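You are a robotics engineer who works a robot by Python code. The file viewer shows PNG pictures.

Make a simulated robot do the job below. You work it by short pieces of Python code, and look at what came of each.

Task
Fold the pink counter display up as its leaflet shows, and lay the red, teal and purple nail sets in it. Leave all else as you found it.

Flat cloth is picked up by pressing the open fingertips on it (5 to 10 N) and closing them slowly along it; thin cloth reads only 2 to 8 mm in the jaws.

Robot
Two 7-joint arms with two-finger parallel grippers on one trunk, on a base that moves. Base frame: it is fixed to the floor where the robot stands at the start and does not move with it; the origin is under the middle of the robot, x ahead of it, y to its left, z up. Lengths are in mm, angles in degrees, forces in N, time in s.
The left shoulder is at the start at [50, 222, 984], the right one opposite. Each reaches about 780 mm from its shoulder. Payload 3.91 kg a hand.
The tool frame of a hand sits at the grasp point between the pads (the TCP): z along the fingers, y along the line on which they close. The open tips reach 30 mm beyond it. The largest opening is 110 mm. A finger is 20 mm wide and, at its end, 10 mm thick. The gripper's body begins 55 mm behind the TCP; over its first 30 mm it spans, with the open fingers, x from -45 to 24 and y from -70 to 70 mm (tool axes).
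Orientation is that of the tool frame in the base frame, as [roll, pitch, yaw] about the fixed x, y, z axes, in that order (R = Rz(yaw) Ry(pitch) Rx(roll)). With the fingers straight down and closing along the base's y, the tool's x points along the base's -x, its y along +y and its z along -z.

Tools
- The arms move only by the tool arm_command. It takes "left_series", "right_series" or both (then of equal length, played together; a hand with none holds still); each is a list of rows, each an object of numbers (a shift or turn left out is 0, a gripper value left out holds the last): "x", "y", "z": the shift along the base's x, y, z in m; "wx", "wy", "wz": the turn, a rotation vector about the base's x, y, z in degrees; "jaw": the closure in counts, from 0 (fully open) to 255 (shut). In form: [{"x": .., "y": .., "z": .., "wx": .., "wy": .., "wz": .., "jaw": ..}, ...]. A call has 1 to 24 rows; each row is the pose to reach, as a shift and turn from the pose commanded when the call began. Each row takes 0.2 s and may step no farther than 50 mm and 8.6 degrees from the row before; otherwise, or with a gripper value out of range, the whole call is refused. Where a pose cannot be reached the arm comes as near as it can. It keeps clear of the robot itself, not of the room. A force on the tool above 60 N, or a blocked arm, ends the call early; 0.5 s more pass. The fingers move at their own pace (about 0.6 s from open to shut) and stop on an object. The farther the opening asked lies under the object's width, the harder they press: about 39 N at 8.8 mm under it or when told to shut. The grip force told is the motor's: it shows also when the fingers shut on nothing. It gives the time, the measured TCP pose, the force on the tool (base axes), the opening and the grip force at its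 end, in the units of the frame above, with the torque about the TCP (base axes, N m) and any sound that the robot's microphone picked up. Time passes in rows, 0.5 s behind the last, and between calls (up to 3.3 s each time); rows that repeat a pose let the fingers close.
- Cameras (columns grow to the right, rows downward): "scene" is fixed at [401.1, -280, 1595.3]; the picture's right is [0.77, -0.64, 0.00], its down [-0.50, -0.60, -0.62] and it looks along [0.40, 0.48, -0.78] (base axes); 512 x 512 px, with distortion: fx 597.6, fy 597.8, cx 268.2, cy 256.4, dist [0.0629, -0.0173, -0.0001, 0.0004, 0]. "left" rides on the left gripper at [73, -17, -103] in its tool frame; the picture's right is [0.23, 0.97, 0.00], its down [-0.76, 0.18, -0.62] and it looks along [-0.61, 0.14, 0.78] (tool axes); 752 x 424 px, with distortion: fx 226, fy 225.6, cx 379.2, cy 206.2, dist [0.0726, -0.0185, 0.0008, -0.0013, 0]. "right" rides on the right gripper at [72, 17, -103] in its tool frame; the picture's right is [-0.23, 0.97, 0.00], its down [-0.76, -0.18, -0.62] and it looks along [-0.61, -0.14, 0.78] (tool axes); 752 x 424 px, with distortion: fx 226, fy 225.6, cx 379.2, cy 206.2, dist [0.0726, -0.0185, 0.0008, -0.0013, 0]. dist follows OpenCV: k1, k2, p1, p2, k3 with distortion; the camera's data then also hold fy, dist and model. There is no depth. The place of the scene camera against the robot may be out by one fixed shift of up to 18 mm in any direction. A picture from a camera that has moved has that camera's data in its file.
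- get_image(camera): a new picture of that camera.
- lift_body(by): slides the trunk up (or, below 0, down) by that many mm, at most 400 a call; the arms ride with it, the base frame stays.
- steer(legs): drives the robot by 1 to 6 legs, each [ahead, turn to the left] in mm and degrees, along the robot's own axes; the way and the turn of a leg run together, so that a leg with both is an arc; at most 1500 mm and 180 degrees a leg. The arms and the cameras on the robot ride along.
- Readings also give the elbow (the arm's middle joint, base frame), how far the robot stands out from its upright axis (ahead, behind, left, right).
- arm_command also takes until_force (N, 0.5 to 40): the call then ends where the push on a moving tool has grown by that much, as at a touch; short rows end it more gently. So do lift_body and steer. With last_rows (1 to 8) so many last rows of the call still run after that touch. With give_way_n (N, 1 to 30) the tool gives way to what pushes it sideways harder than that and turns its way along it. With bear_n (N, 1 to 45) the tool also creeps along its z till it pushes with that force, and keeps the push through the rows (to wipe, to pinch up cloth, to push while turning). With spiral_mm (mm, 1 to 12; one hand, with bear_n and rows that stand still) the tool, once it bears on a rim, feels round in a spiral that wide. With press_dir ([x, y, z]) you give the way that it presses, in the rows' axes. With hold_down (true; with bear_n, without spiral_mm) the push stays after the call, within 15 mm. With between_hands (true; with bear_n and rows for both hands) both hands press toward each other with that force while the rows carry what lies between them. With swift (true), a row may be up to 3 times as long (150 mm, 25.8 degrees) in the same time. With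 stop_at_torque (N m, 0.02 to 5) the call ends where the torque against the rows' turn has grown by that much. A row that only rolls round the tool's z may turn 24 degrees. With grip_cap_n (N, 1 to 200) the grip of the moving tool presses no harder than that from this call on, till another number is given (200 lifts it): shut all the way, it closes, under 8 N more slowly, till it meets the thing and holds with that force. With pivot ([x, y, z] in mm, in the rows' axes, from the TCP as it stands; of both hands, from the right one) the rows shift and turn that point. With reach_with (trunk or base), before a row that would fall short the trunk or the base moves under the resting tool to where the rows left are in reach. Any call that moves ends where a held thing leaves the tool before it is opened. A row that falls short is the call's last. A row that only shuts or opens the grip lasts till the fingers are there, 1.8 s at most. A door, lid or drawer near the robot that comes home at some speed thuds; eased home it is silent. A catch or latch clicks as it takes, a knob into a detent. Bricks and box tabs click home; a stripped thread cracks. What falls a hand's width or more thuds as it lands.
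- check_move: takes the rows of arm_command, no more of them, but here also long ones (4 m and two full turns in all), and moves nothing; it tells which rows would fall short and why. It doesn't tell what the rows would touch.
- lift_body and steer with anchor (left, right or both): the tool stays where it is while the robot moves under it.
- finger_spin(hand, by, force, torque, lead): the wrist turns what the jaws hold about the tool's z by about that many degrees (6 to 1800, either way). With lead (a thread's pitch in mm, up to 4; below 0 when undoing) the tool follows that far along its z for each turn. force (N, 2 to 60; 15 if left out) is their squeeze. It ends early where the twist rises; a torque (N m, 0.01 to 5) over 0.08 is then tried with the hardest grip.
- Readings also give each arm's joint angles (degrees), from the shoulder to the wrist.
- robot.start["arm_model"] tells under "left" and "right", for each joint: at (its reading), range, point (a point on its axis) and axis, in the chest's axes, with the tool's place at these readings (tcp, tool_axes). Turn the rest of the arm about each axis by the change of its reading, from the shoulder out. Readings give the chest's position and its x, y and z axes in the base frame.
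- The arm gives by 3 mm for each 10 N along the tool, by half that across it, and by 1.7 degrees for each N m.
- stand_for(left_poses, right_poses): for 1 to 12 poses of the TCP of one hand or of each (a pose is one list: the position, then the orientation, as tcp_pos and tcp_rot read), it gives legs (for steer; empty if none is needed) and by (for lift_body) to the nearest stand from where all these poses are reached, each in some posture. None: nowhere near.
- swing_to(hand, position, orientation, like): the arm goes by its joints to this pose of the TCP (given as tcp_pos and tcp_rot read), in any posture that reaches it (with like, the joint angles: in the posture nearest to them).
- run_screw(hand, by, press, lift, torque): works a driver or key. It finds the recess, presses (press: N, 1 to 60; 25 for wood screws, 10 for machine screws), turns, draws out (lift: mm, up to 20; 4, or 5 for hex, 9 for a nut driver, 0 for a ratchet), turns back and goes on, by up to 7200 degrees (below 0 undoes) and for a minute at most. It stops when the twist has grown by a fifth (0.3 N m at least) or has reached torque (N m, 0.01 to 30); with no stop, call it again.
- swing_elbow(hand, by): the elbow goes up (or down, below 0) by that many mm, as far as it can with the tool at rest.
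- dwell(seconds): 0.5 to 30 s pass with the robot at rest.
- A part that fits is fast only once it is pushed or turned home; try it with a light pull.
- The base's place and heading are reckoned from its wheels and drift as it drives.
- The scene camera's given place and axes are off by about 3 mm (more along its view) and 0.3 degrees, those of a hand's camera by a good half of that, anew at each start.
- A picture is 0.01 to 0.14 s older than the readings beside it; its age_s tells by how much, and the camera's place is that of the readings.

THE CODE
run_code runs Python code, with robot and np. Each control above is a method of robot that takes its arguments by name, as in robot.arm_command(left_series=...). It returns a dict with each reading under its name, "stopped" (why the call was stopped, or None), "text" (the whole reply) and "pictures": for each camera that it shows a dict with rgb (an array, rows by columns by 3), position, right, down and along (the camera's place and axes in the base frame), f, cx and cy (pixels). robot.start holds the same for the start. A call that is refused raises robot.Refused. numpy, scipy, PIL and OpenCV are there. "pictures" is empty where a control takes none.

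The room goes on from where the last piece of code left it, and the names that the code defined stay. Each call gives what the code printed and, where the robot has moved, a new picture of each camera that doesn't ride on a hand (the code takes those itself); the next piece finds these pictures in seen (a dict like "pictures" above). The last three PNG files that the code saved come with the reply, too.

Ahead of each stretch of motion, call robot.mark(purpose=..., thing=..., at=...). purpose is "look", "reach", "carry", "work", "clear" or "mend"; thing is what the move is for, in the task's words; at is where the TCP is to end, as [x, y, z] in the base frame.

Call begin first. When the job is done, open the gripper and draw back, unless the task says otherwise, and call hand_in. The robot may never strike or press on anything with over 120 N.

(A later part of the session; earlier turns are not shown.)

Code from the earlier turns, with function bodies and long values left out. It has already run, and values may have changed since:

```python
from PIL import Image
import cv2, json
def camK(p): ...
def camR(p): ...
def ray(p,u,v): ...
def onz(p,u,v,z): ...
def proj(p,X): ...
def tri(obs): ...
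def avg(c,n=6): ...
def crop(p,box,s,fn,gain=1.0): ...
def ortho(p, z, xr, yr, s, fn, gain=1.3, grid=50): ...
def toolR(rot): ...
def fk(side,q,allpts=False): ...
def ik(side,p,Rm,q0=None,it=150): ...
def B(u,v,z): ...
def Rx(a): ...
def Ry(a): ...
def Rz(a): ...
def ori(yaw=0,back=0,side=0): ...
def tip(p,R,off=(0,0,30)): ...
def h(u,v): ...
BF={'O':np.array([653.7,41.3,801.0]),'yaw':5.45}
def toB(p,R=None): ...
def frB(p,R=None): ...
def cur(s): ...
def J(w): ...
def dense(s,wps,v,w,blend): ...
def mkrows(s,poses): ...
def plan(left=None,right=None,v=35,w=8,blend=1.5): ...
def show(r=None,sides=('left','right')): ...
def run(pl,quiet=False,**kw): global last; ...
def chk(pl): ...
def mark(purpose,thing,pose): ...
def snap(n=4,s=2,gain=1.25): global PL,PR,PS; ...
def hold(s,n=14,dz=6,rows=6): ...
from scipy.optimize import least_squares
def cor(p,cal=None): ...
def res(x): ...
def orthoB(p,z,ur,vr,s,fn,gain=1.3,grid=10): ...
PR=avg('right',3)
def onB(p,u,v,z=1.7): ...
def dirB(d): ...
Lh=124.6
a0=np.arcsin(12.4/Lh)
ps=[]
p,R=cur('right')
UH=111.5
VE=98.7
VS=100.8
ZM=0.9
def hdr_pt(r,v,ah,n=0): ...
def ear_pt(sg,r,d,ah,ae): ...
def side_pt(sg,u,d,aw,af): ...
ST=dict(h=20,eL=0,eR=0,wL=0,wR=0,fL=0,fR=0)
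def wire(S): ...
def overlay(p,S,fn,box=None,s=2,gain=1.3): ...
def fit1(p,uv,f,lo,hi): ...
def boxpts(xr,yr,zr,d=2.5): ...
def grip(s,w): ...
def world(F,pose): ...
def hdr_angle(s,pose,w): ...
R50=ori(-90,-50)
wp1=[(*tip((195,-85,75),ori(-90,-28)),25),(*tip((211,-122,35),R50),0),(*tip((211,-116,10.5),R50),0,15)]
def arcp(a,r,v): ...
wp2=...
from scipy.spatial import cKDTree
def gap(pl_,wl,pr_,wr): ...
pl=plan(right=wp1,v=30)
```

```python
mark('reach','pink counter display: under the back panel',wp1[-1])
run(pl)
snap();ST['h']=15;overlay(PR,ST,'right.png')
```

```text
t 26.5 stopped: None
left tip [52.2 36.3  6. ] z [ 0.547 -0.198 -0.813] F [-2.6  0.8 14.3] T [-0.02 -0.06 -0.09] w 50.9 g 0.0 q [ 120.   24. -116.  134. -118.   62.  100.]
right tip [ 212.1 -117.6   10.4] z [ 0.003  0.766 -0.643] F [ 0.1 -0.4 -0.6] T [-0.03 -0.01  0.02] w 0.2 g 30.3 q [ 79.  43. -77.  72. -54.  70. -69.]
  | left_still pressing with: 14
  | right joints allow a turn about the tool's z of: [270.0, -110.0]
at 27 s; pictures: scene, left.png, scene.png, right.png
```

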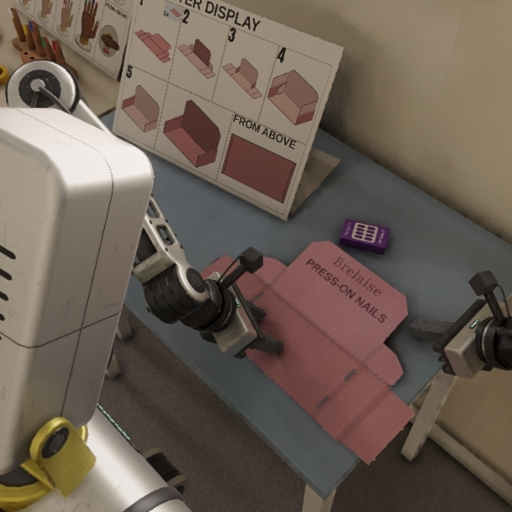

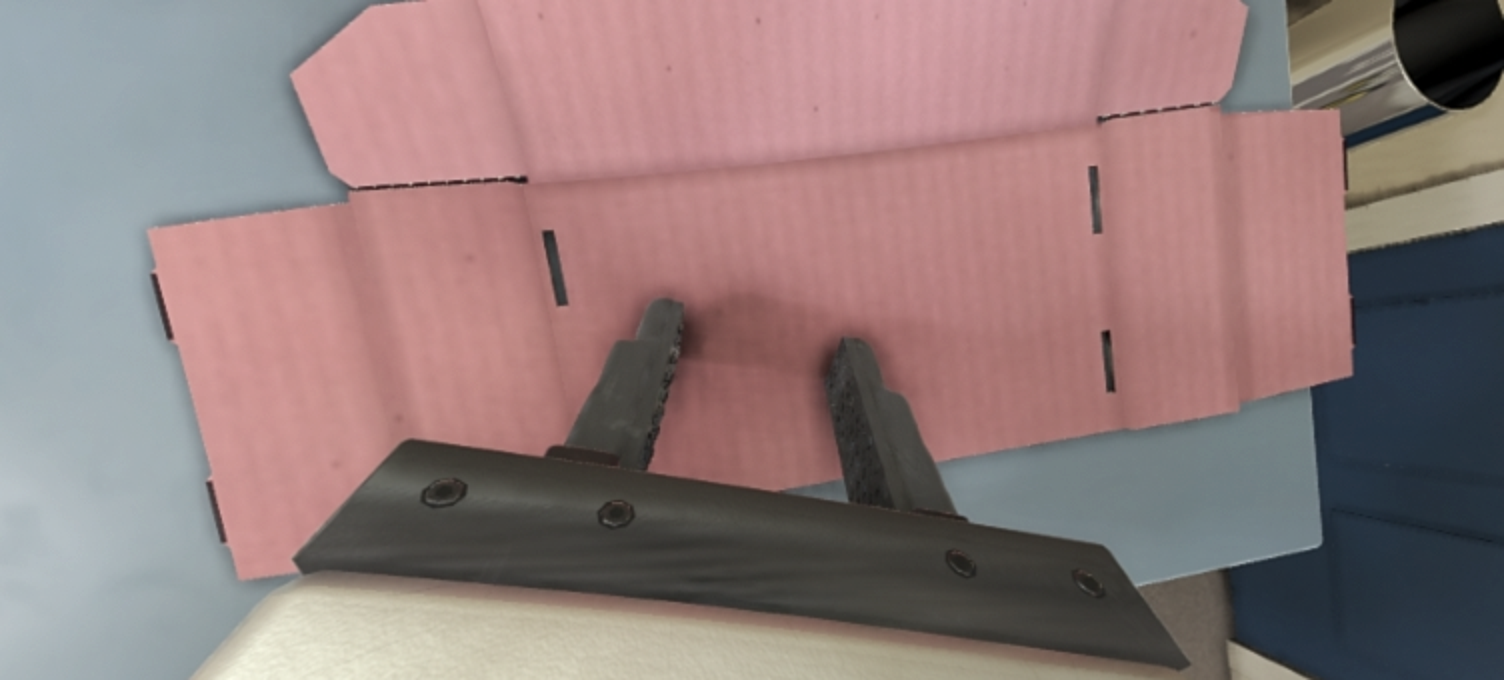

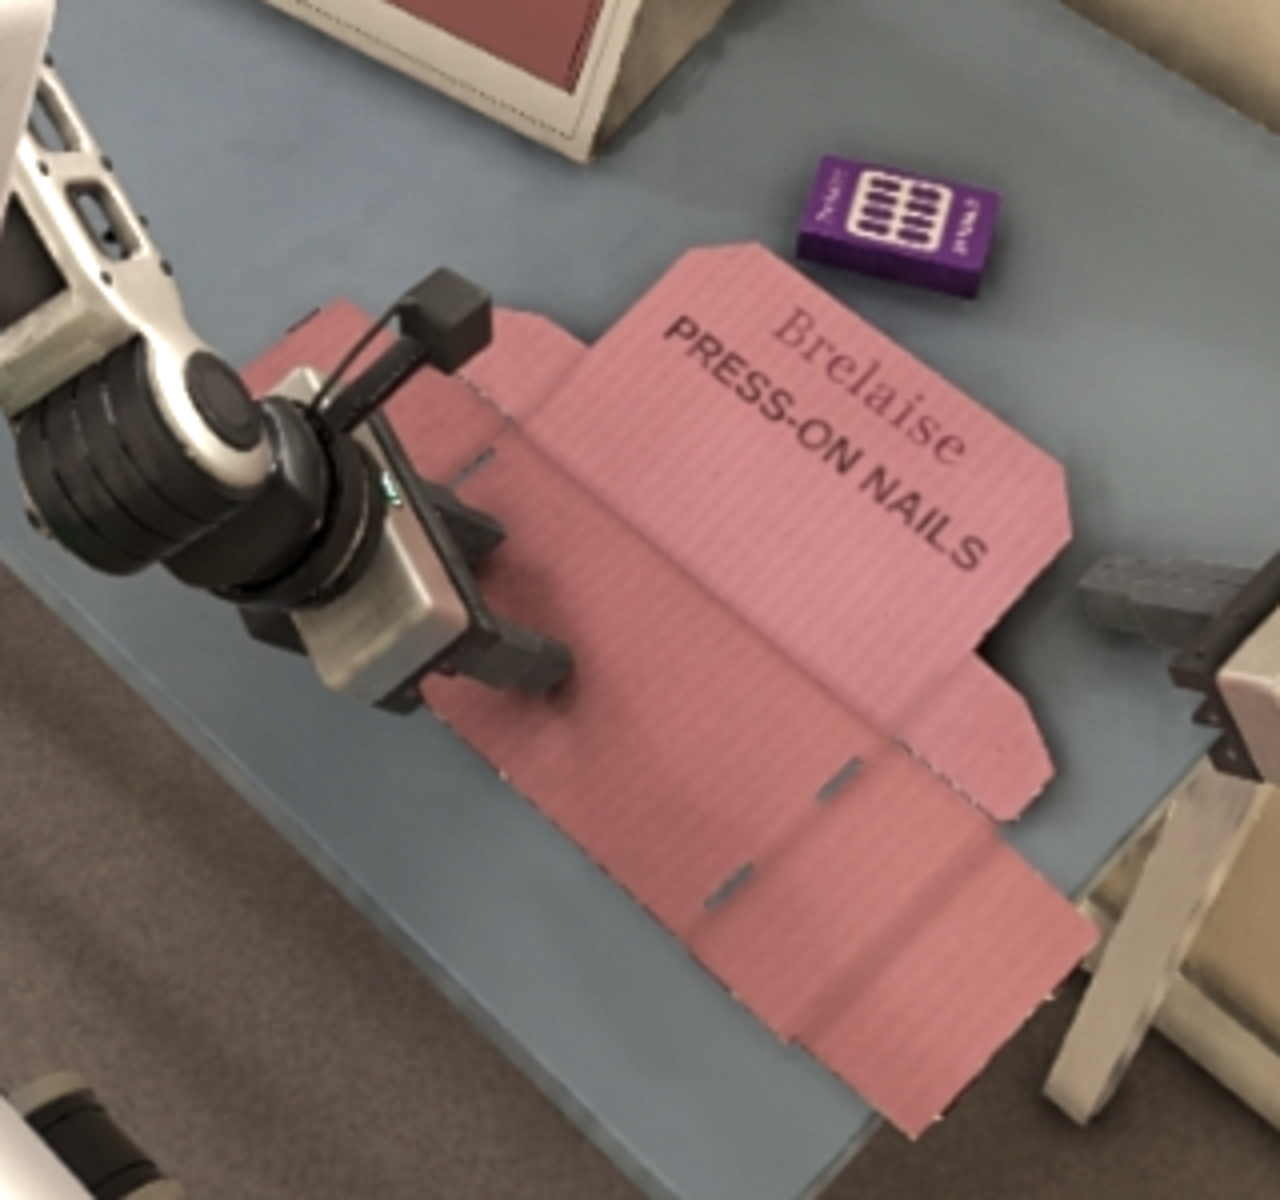

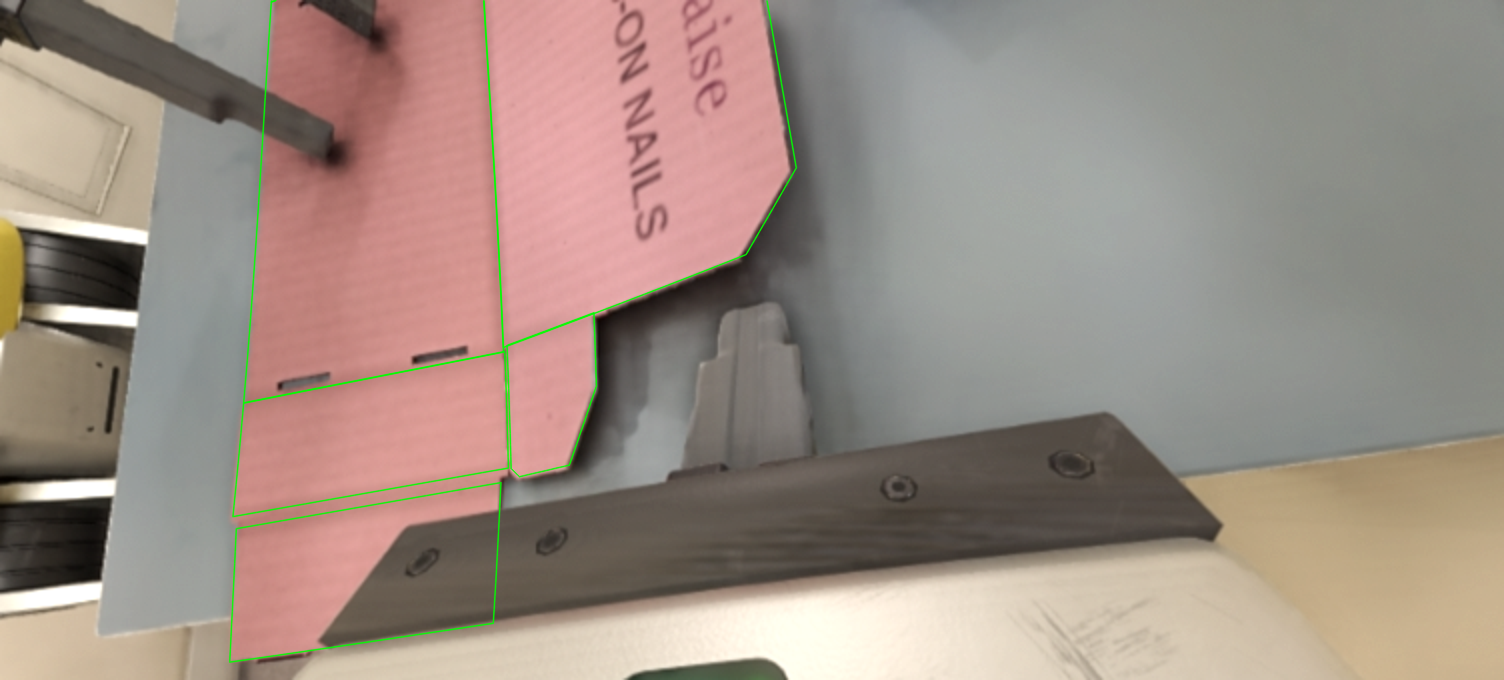

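```python
wp2[-1]=tip(arcp(116,98,-70),ori(-90,-30))
pl=plan(right=wp2,v=18);chk(pl)
mark('work','pink counter display: fold the back panel up',wp2[-1])
run(pl)
snap();ST['h']=122;overlay(PR,ST,'right.png');overlay(PS,ST,'scene.png');overlay(PL,ST,'left.png')
```

```text
rows 15 every row is in reach
t 30.5 stopped: None
left tip [53.6 35.7  6.3] z [ 0.551 -0.193 -0.812] F [ 1.6  2.4 14.6] T [ 0.   -0.11  0.06] w 50.9 g 0.0 q [ 120.   24. -116.  134. -118.   63.  100.]
right tip [ 66.9 -70.4  87.8] z [-0.005  0.5   -0.866] F [ 1.4 -0.2 -1.1] T [ 0.01 -0.06 -0.03] w 0.2 g 30.0 q [101.  49. -85. 111. -65.  73. -26.]
  | left_still pressing with: 14
  | right joints allow a turn about the tool's z of: [230.0, -150.0]
at 31 s; pictures: scene, right.png, scene.png, left.png
```

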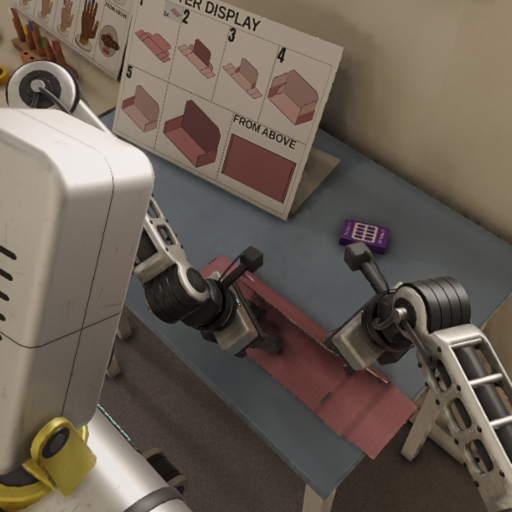

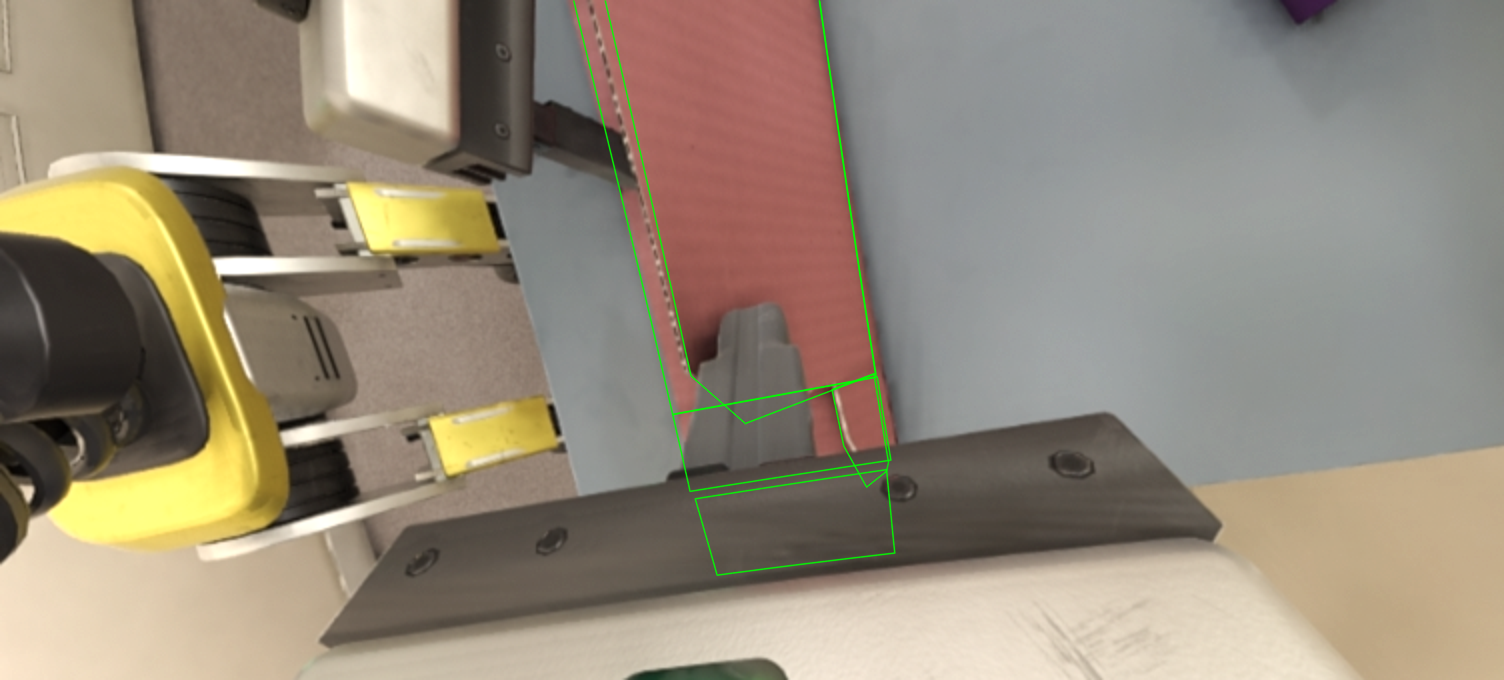

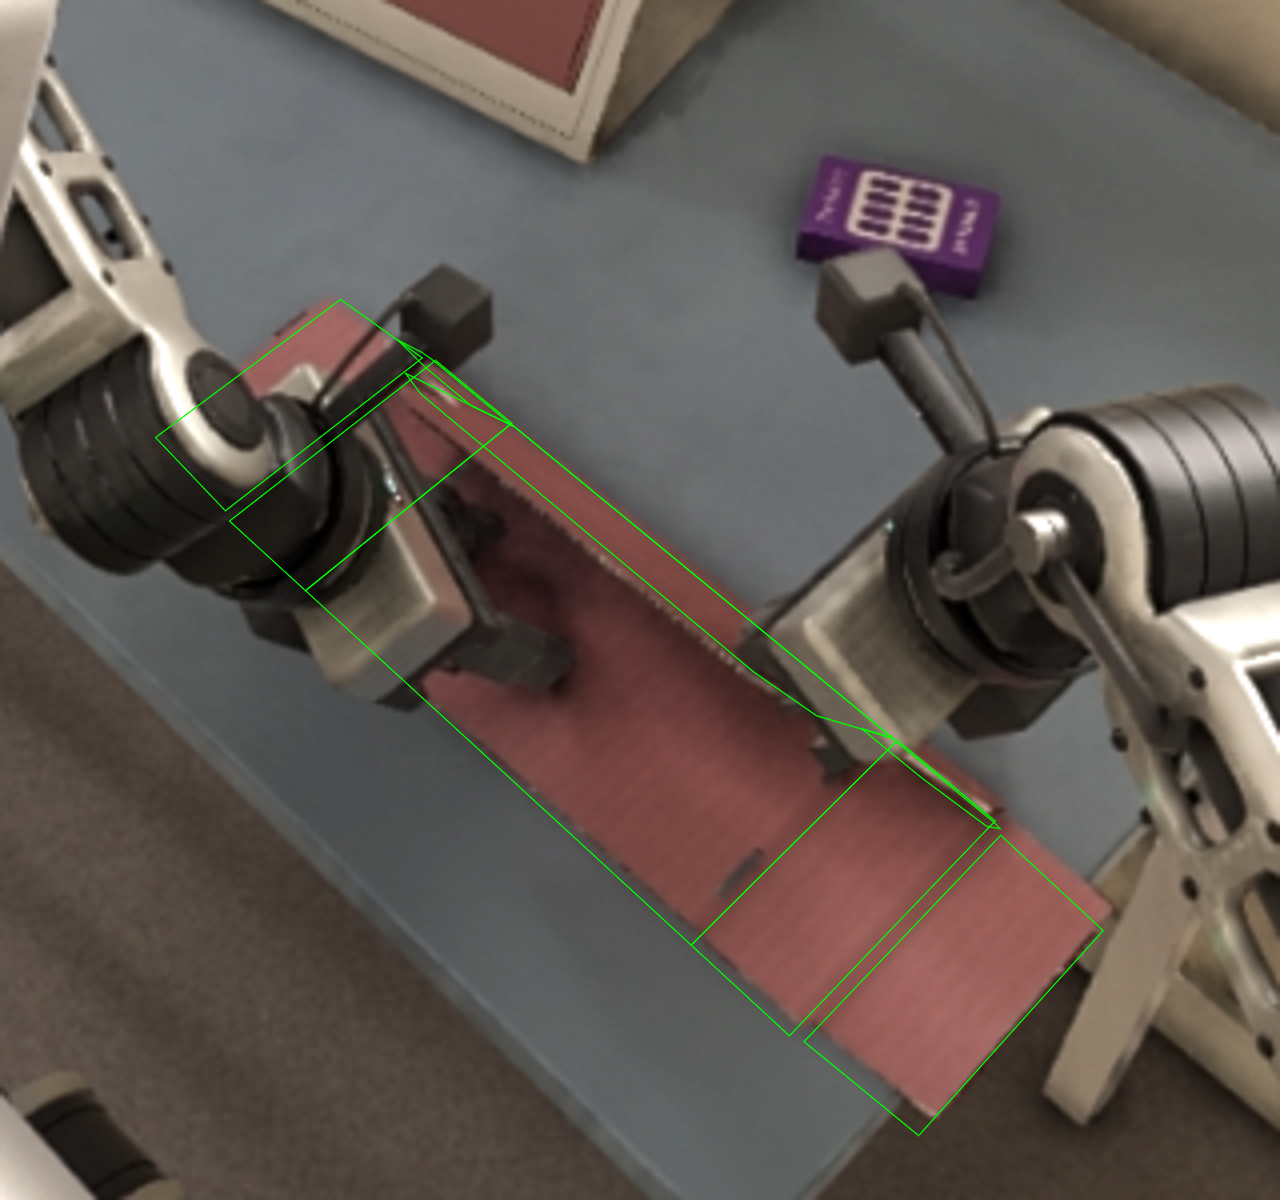

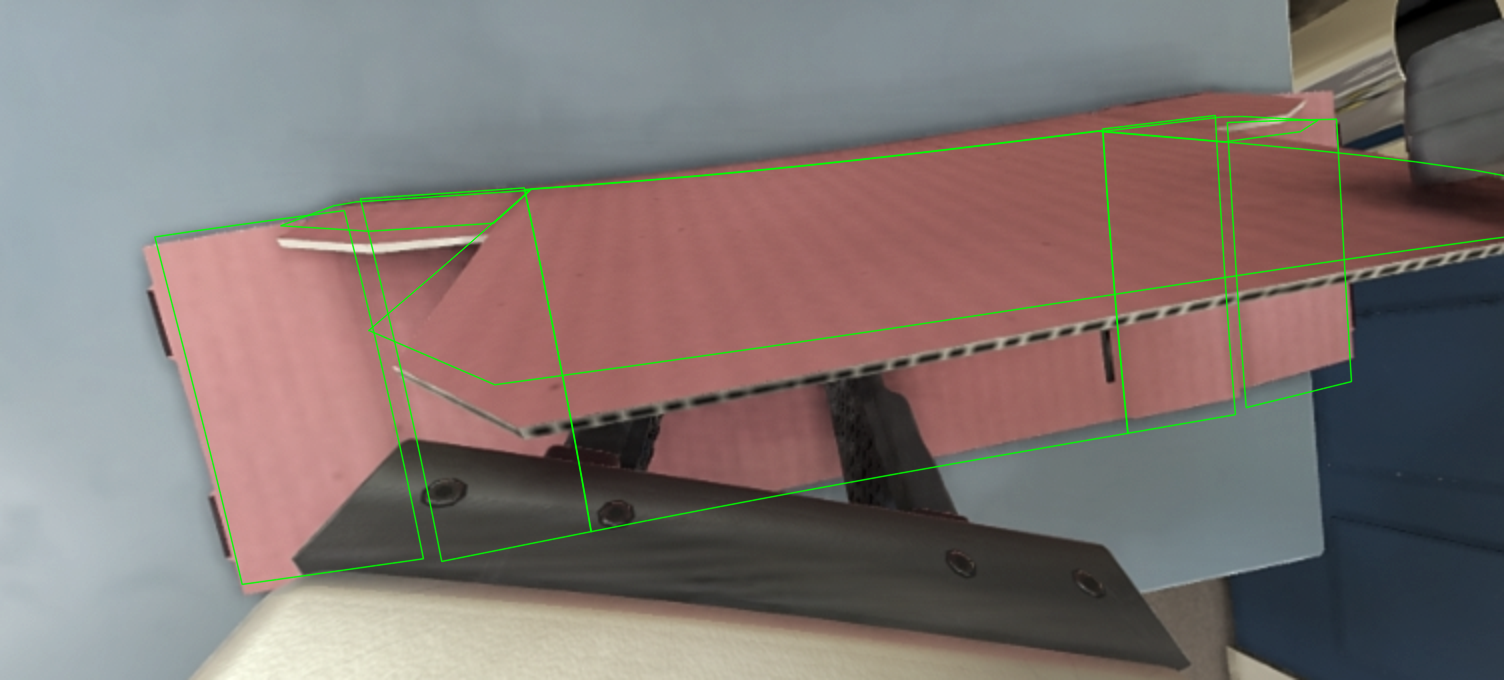

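```python
def refit(obs):
    # obs: (picture, pixel, model point in blank frame)
    def rs(x):
        return np.concatenate([proj(cor(p),toB(Rz(x[2])@np.array(X,float)+[x[0],x[1],0]))[0]-uv for p,uv,X in obs])
    s=least_squares(rs,np.zeros(3));BF['O']=toB((s.x[0],s.x[1],0));BF['yaw']+=s.x[2];print('shift',s.x.round(2),'res',s.fun.round(1),BF)
def sc(u,v): return (140+u/4-0.375,180+v/4-0.375)
refit([(PL,h(143,248),(105.8,197.5,1.7)),(PL,h(245,594),(5,197.5,1.7)),(PL,h(1332,91),(105.8,-197.5,1.7)),(PL,h(1353,358),(5,-197.5,1.7))])
wp=[tip(arcp(a,r,v),ori(-90,-30)) for a,r,v in ((108,101,-72),(95,100,-73),(82,98,-75),(72,96,-78))]
mark('reach','pink counter display: right ear',wp[-1])
run(plan(right=wp,v=20))
snap();ST['h']=90;overlay(PR,ST,'right.png');overlay(PS,ST,'scene.png');overlay(PL,ST,'left.png')
```

```text
shift [ 3.11 -0.94  1.82] res [ 0.3 -0.1 -0.3  0.1 -0.4  0.6  0.2 -0.6] {'O': array([654.99200876,  39.35687915, 801.        ]), 'yaw': np.float64(6.887109035795195)}
t 32.0 stopped: None
left tip [51.6 35.   6.3] z [ 0.544 -0.21  -0.812] F [ 0.4  2.3 12.4] T [-0.   -0.09  0.06] w 50.9 g 0.5 q [ 120.   24. -116.  134. -118.   63.  100.]
right tip [140.1 -79.   94.3] z [-0.009  0.498 -0.867] F [-0.6 -0.   0.8] T [-0.   -0.01 -0.02] w 0.2 g 30.1 q [ 99.  40. -84.  90. -64.  79. -41.]
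  | left_still pressing with: 14
  | right joints allow a turn about the tool's z of: [240.0, -130.0]
at 32 s; pictures: scene, right.png, scene.png, left.png
```

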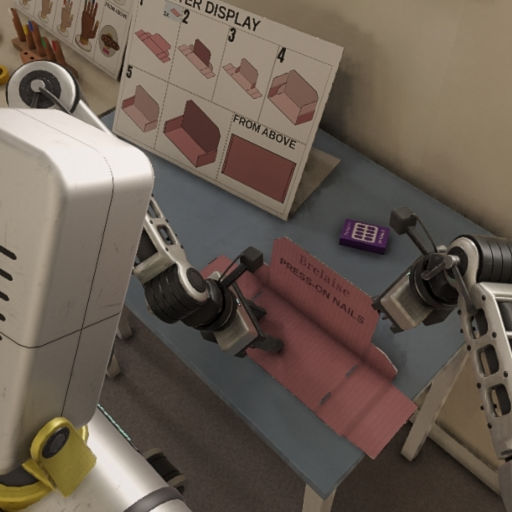

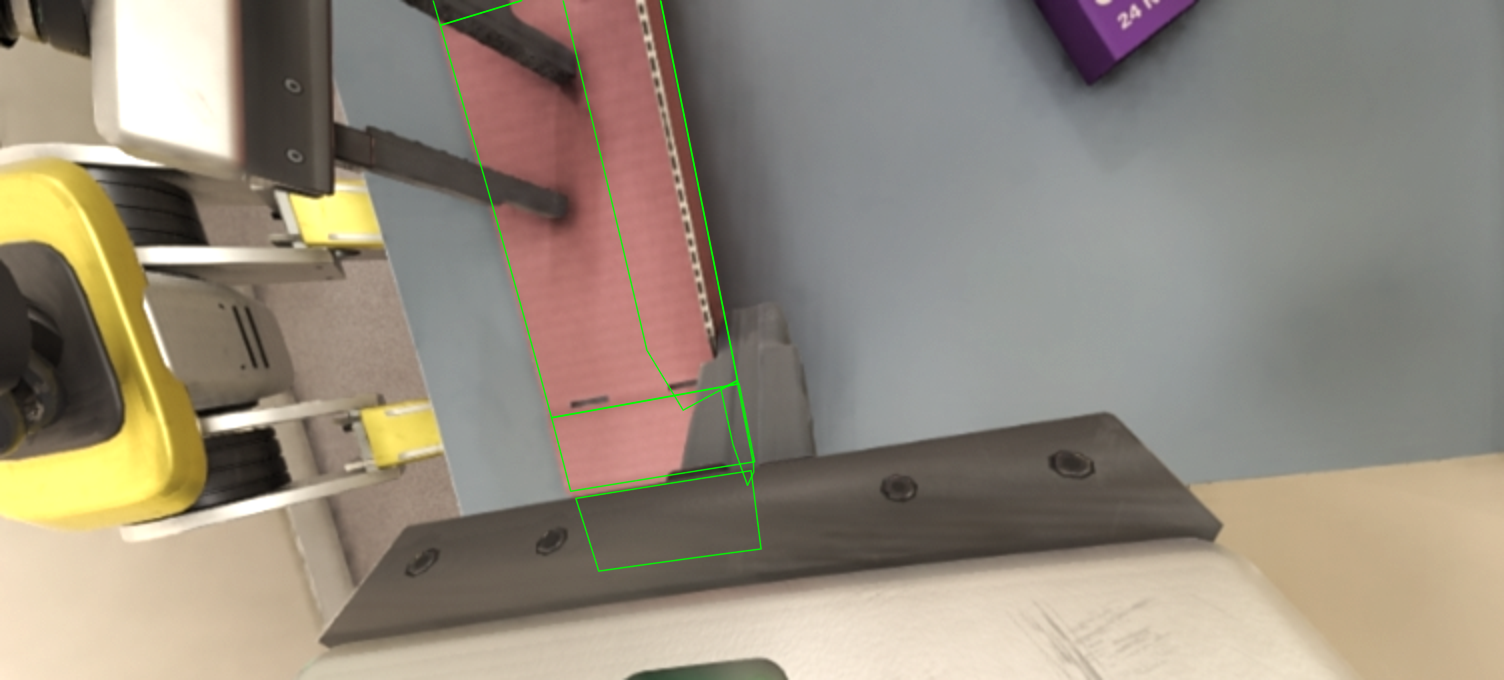

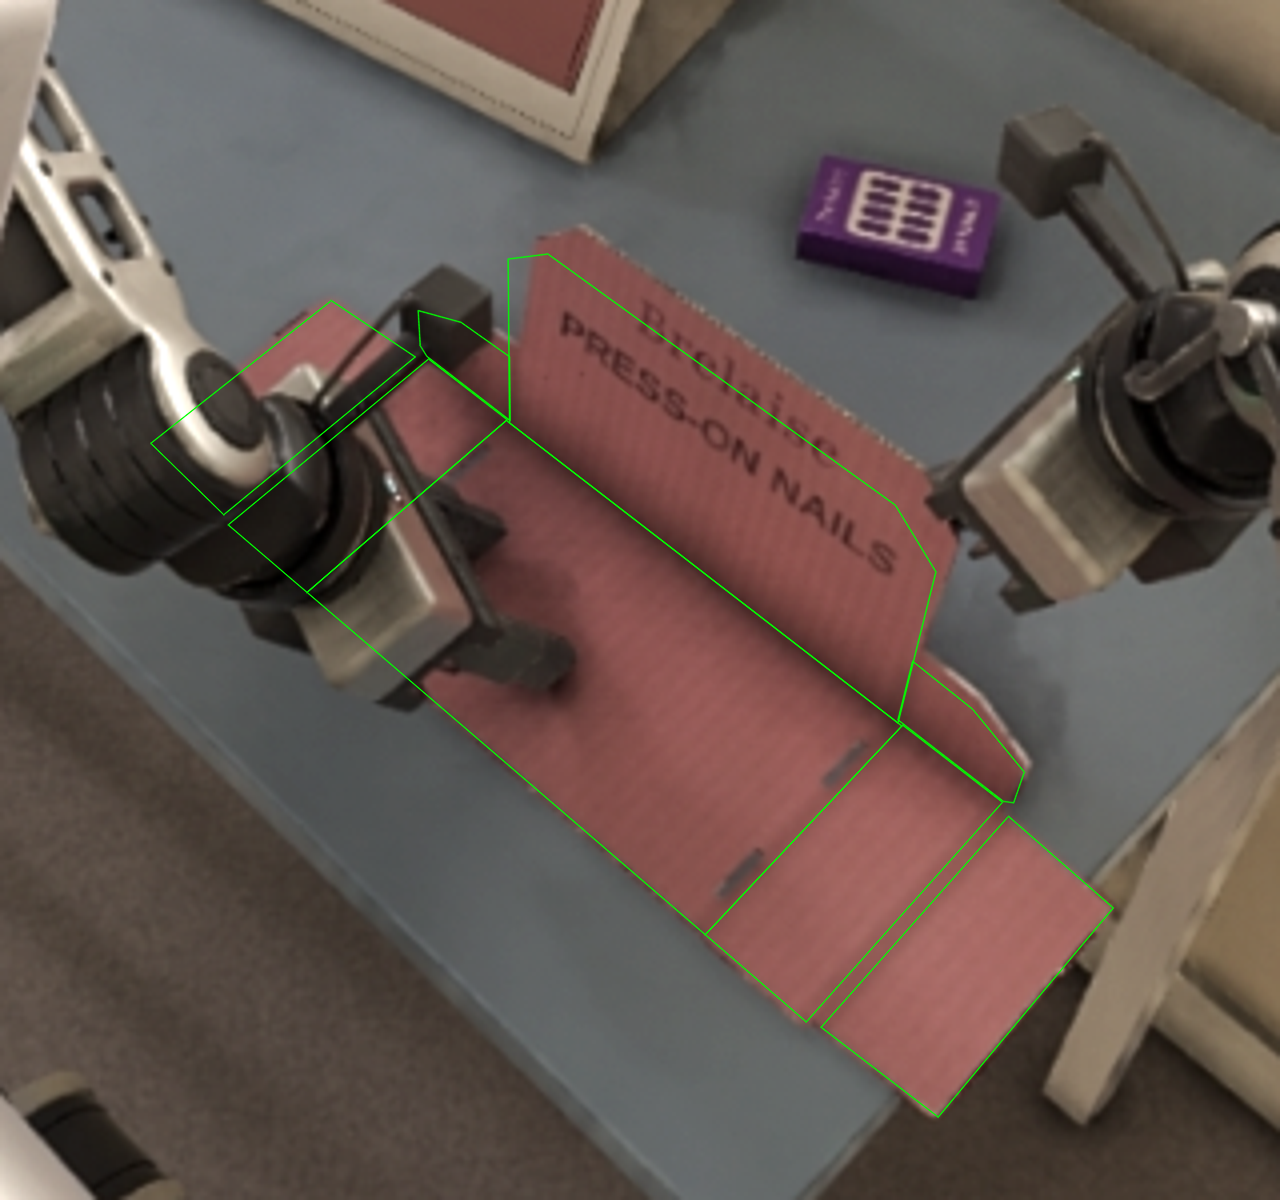

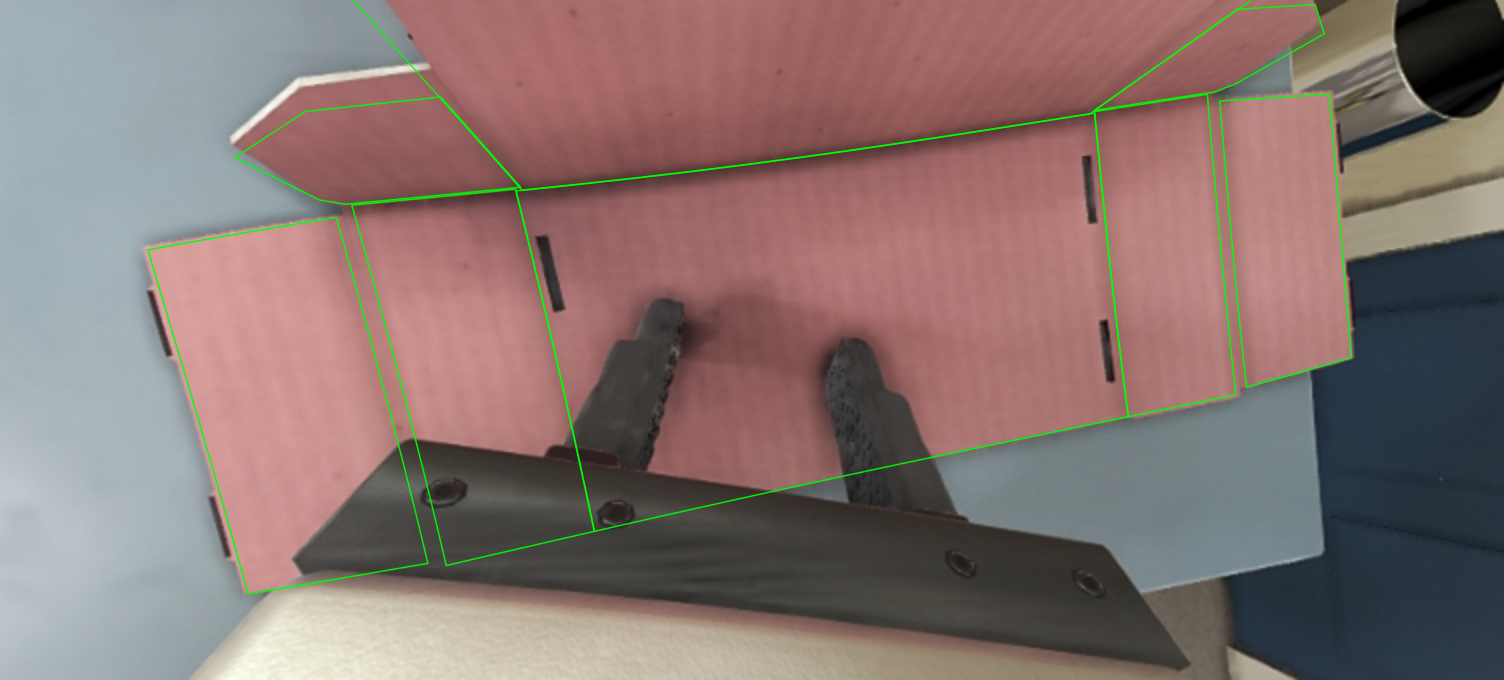

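```python
print(hdr_angle('right',cur('right'),0),fit1(PS,sc(583,226),lambda a:hdr_pt(124.6,79,a),40,120))
wp=[tip(arcp(a,r,v),ori(-90,-30)) for a,r,v in ((62,92,-81),(54,86,-85))]
mark('reach','pink counter display: right ear',wp[-1])
run(plan(right=wp,v=14))
print(hdr_angle('right',cur('right'),0))
snap();ST['h']=75;overlay(PR,ST,'right.png');overlay(PS,ST,'scene.png');overlay(PL,ST,'left.png')
```

```text
{'f+': (np.float64(66.4), np.float64(76.2)), 'f-': (np.float64(72.1), np.float64(83.7))} (np.float64(81.0), np.float64(0.1))
t 33.3 stopped: None
left tip [51.6 35.   6.4] z [ 0.546 -0.211 -0.811] F [-0.2  2.4 13.6] T [-0.01 -0.12  0.06] w 50.9 g 0.2 q [ 120.   24. -116.  134. -118.   63.  100.]
right tip [164.6 -84.3  73.9] z [ 0.009  0.502 -0.865] F [ 1.8 -1.4  6.6] T [ 0.06  0.06 -0.01] w 0.2 g 30.2 q [ 96.  39. -84.  84. -65.  78. -45.]
  | left_still pressing with: 14
  | right joints allow a turn about the tool's z of: [240.0, -130.0]
{'f+': (np.float64(47.2), np.float64(62.5)), 'f-': (np.float64(52.0), np.float64(70.6))}
at 33 s; pictures: scene, right.png, scene.png, left.png
```

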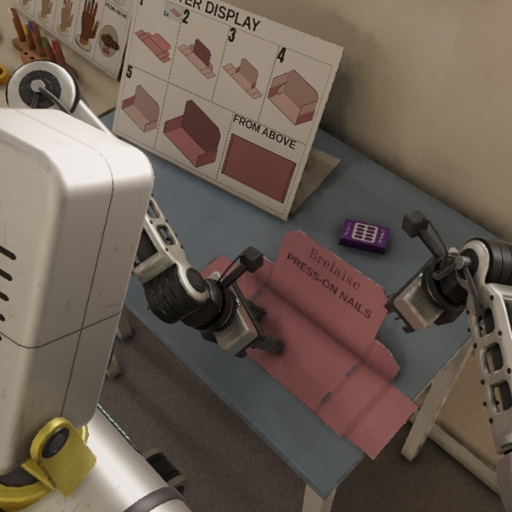

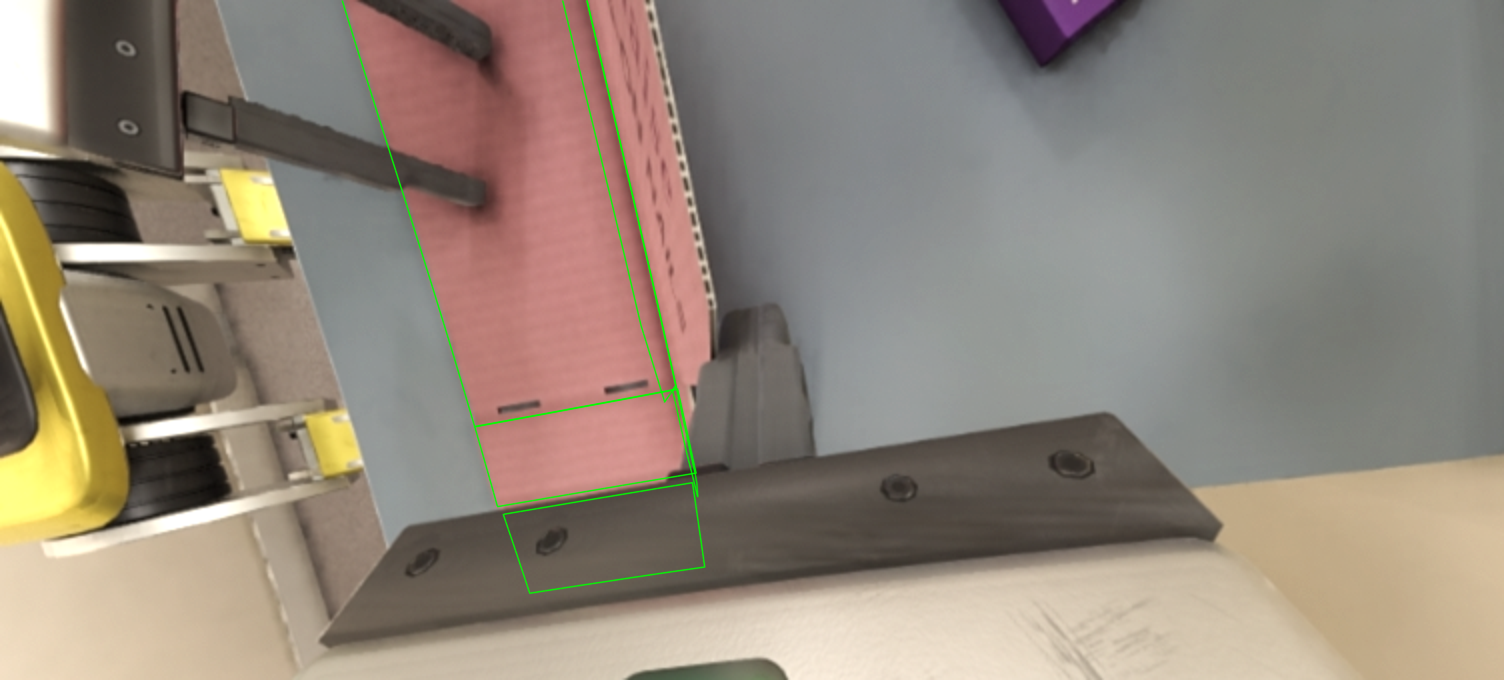

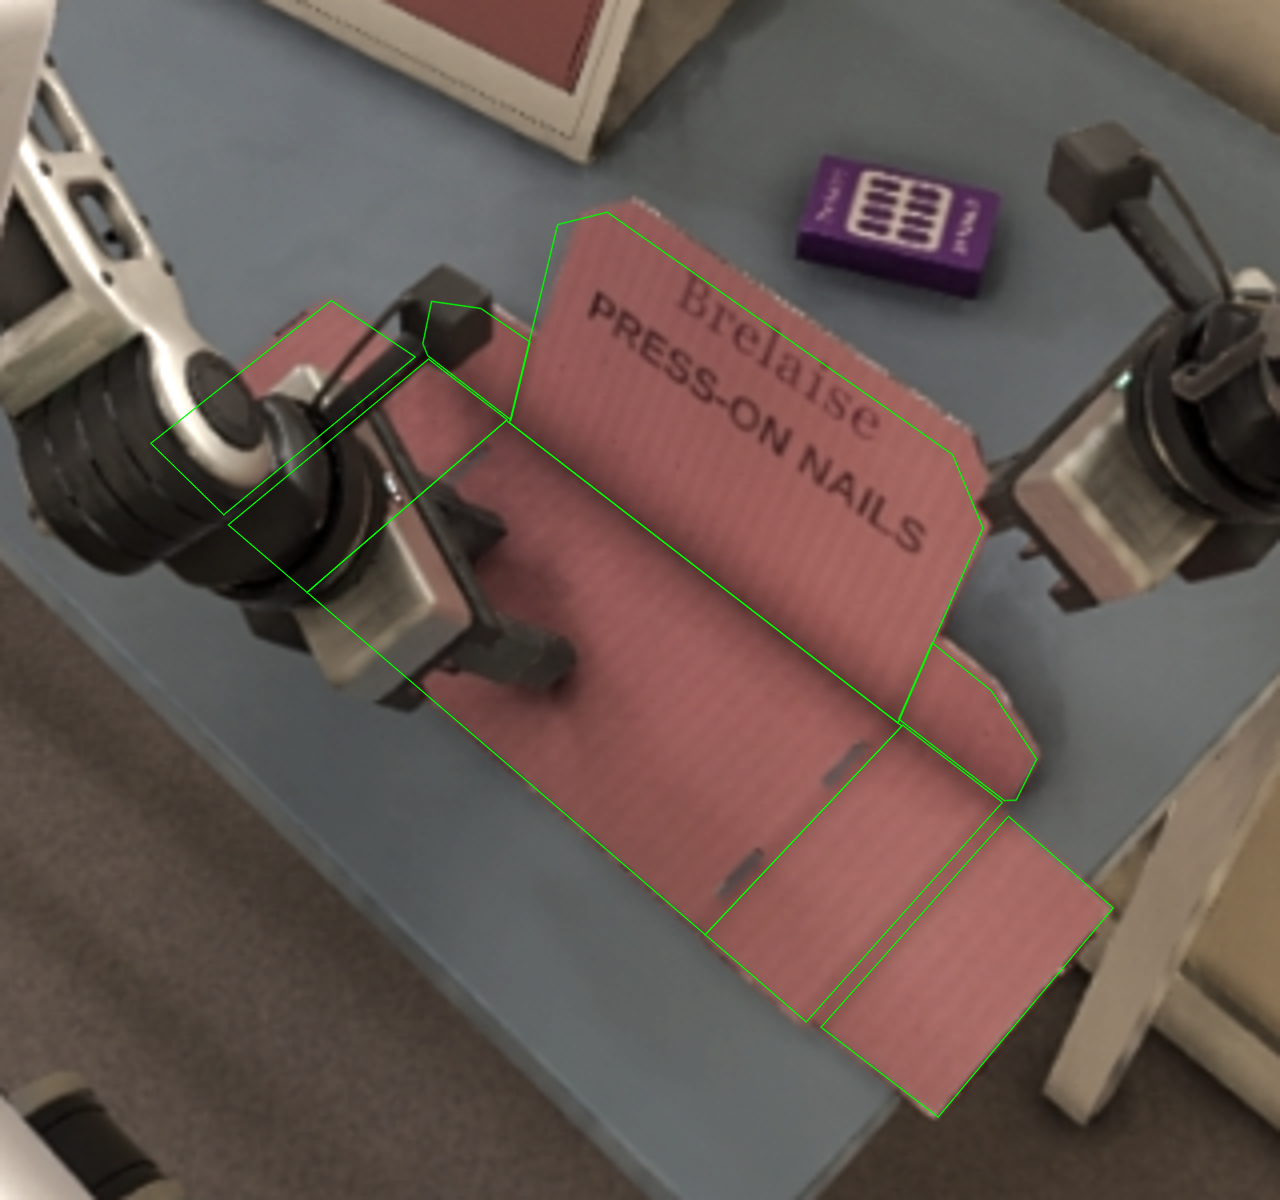

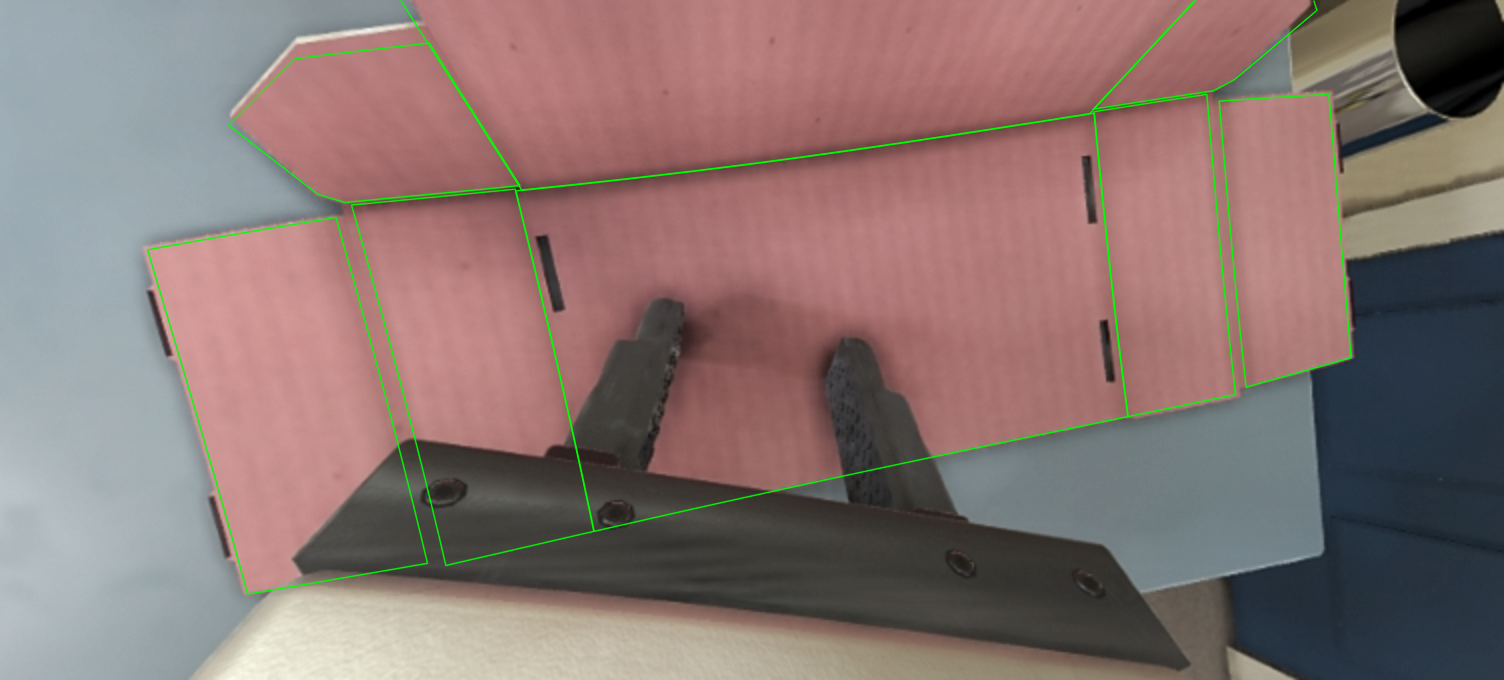

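```python
R30=ori(-90,-30)
wp=[(*tip((168,-92,79),R30),None,8),tip((168,-118,72),R30),tip((160,-132,52),R30)]
mark('reach','pink counter display: right ear',wp[-1])
run(plan(right=wp,v=16))
snap();ST['h']=75;overlay(PR,ST,'right.png');overlay(PS,ST,'scene.png');overlay(PL,ST,'left.png')
```

```text
t 34.8 stopped: None
left tip [51.5 35.   6.3] z [ 0.544 -0.211 -0.812] F [-0.1  2.6 14.5] T [-0.01 -0.14  0.11] w 50.9 g 0.3 q [ 120.   24. -116.  134. -119.   63.  100.]
right tip [ 159.3 -130.9   50. ] z [ 0.002  0.5   -0.866] F [ 0.2  0.1 -0.3] T [0.   0.04 0.02] w 0.2 g 30.2 q [ 94.  46. -85.  86. -65.  78. -51.]
  | left_still pressing with: 14
  | right joints allow a turn about the tool's z of: [250.0, -120.0]
at 35 s; pictures: scene, right.png, scene.png, left.png
```

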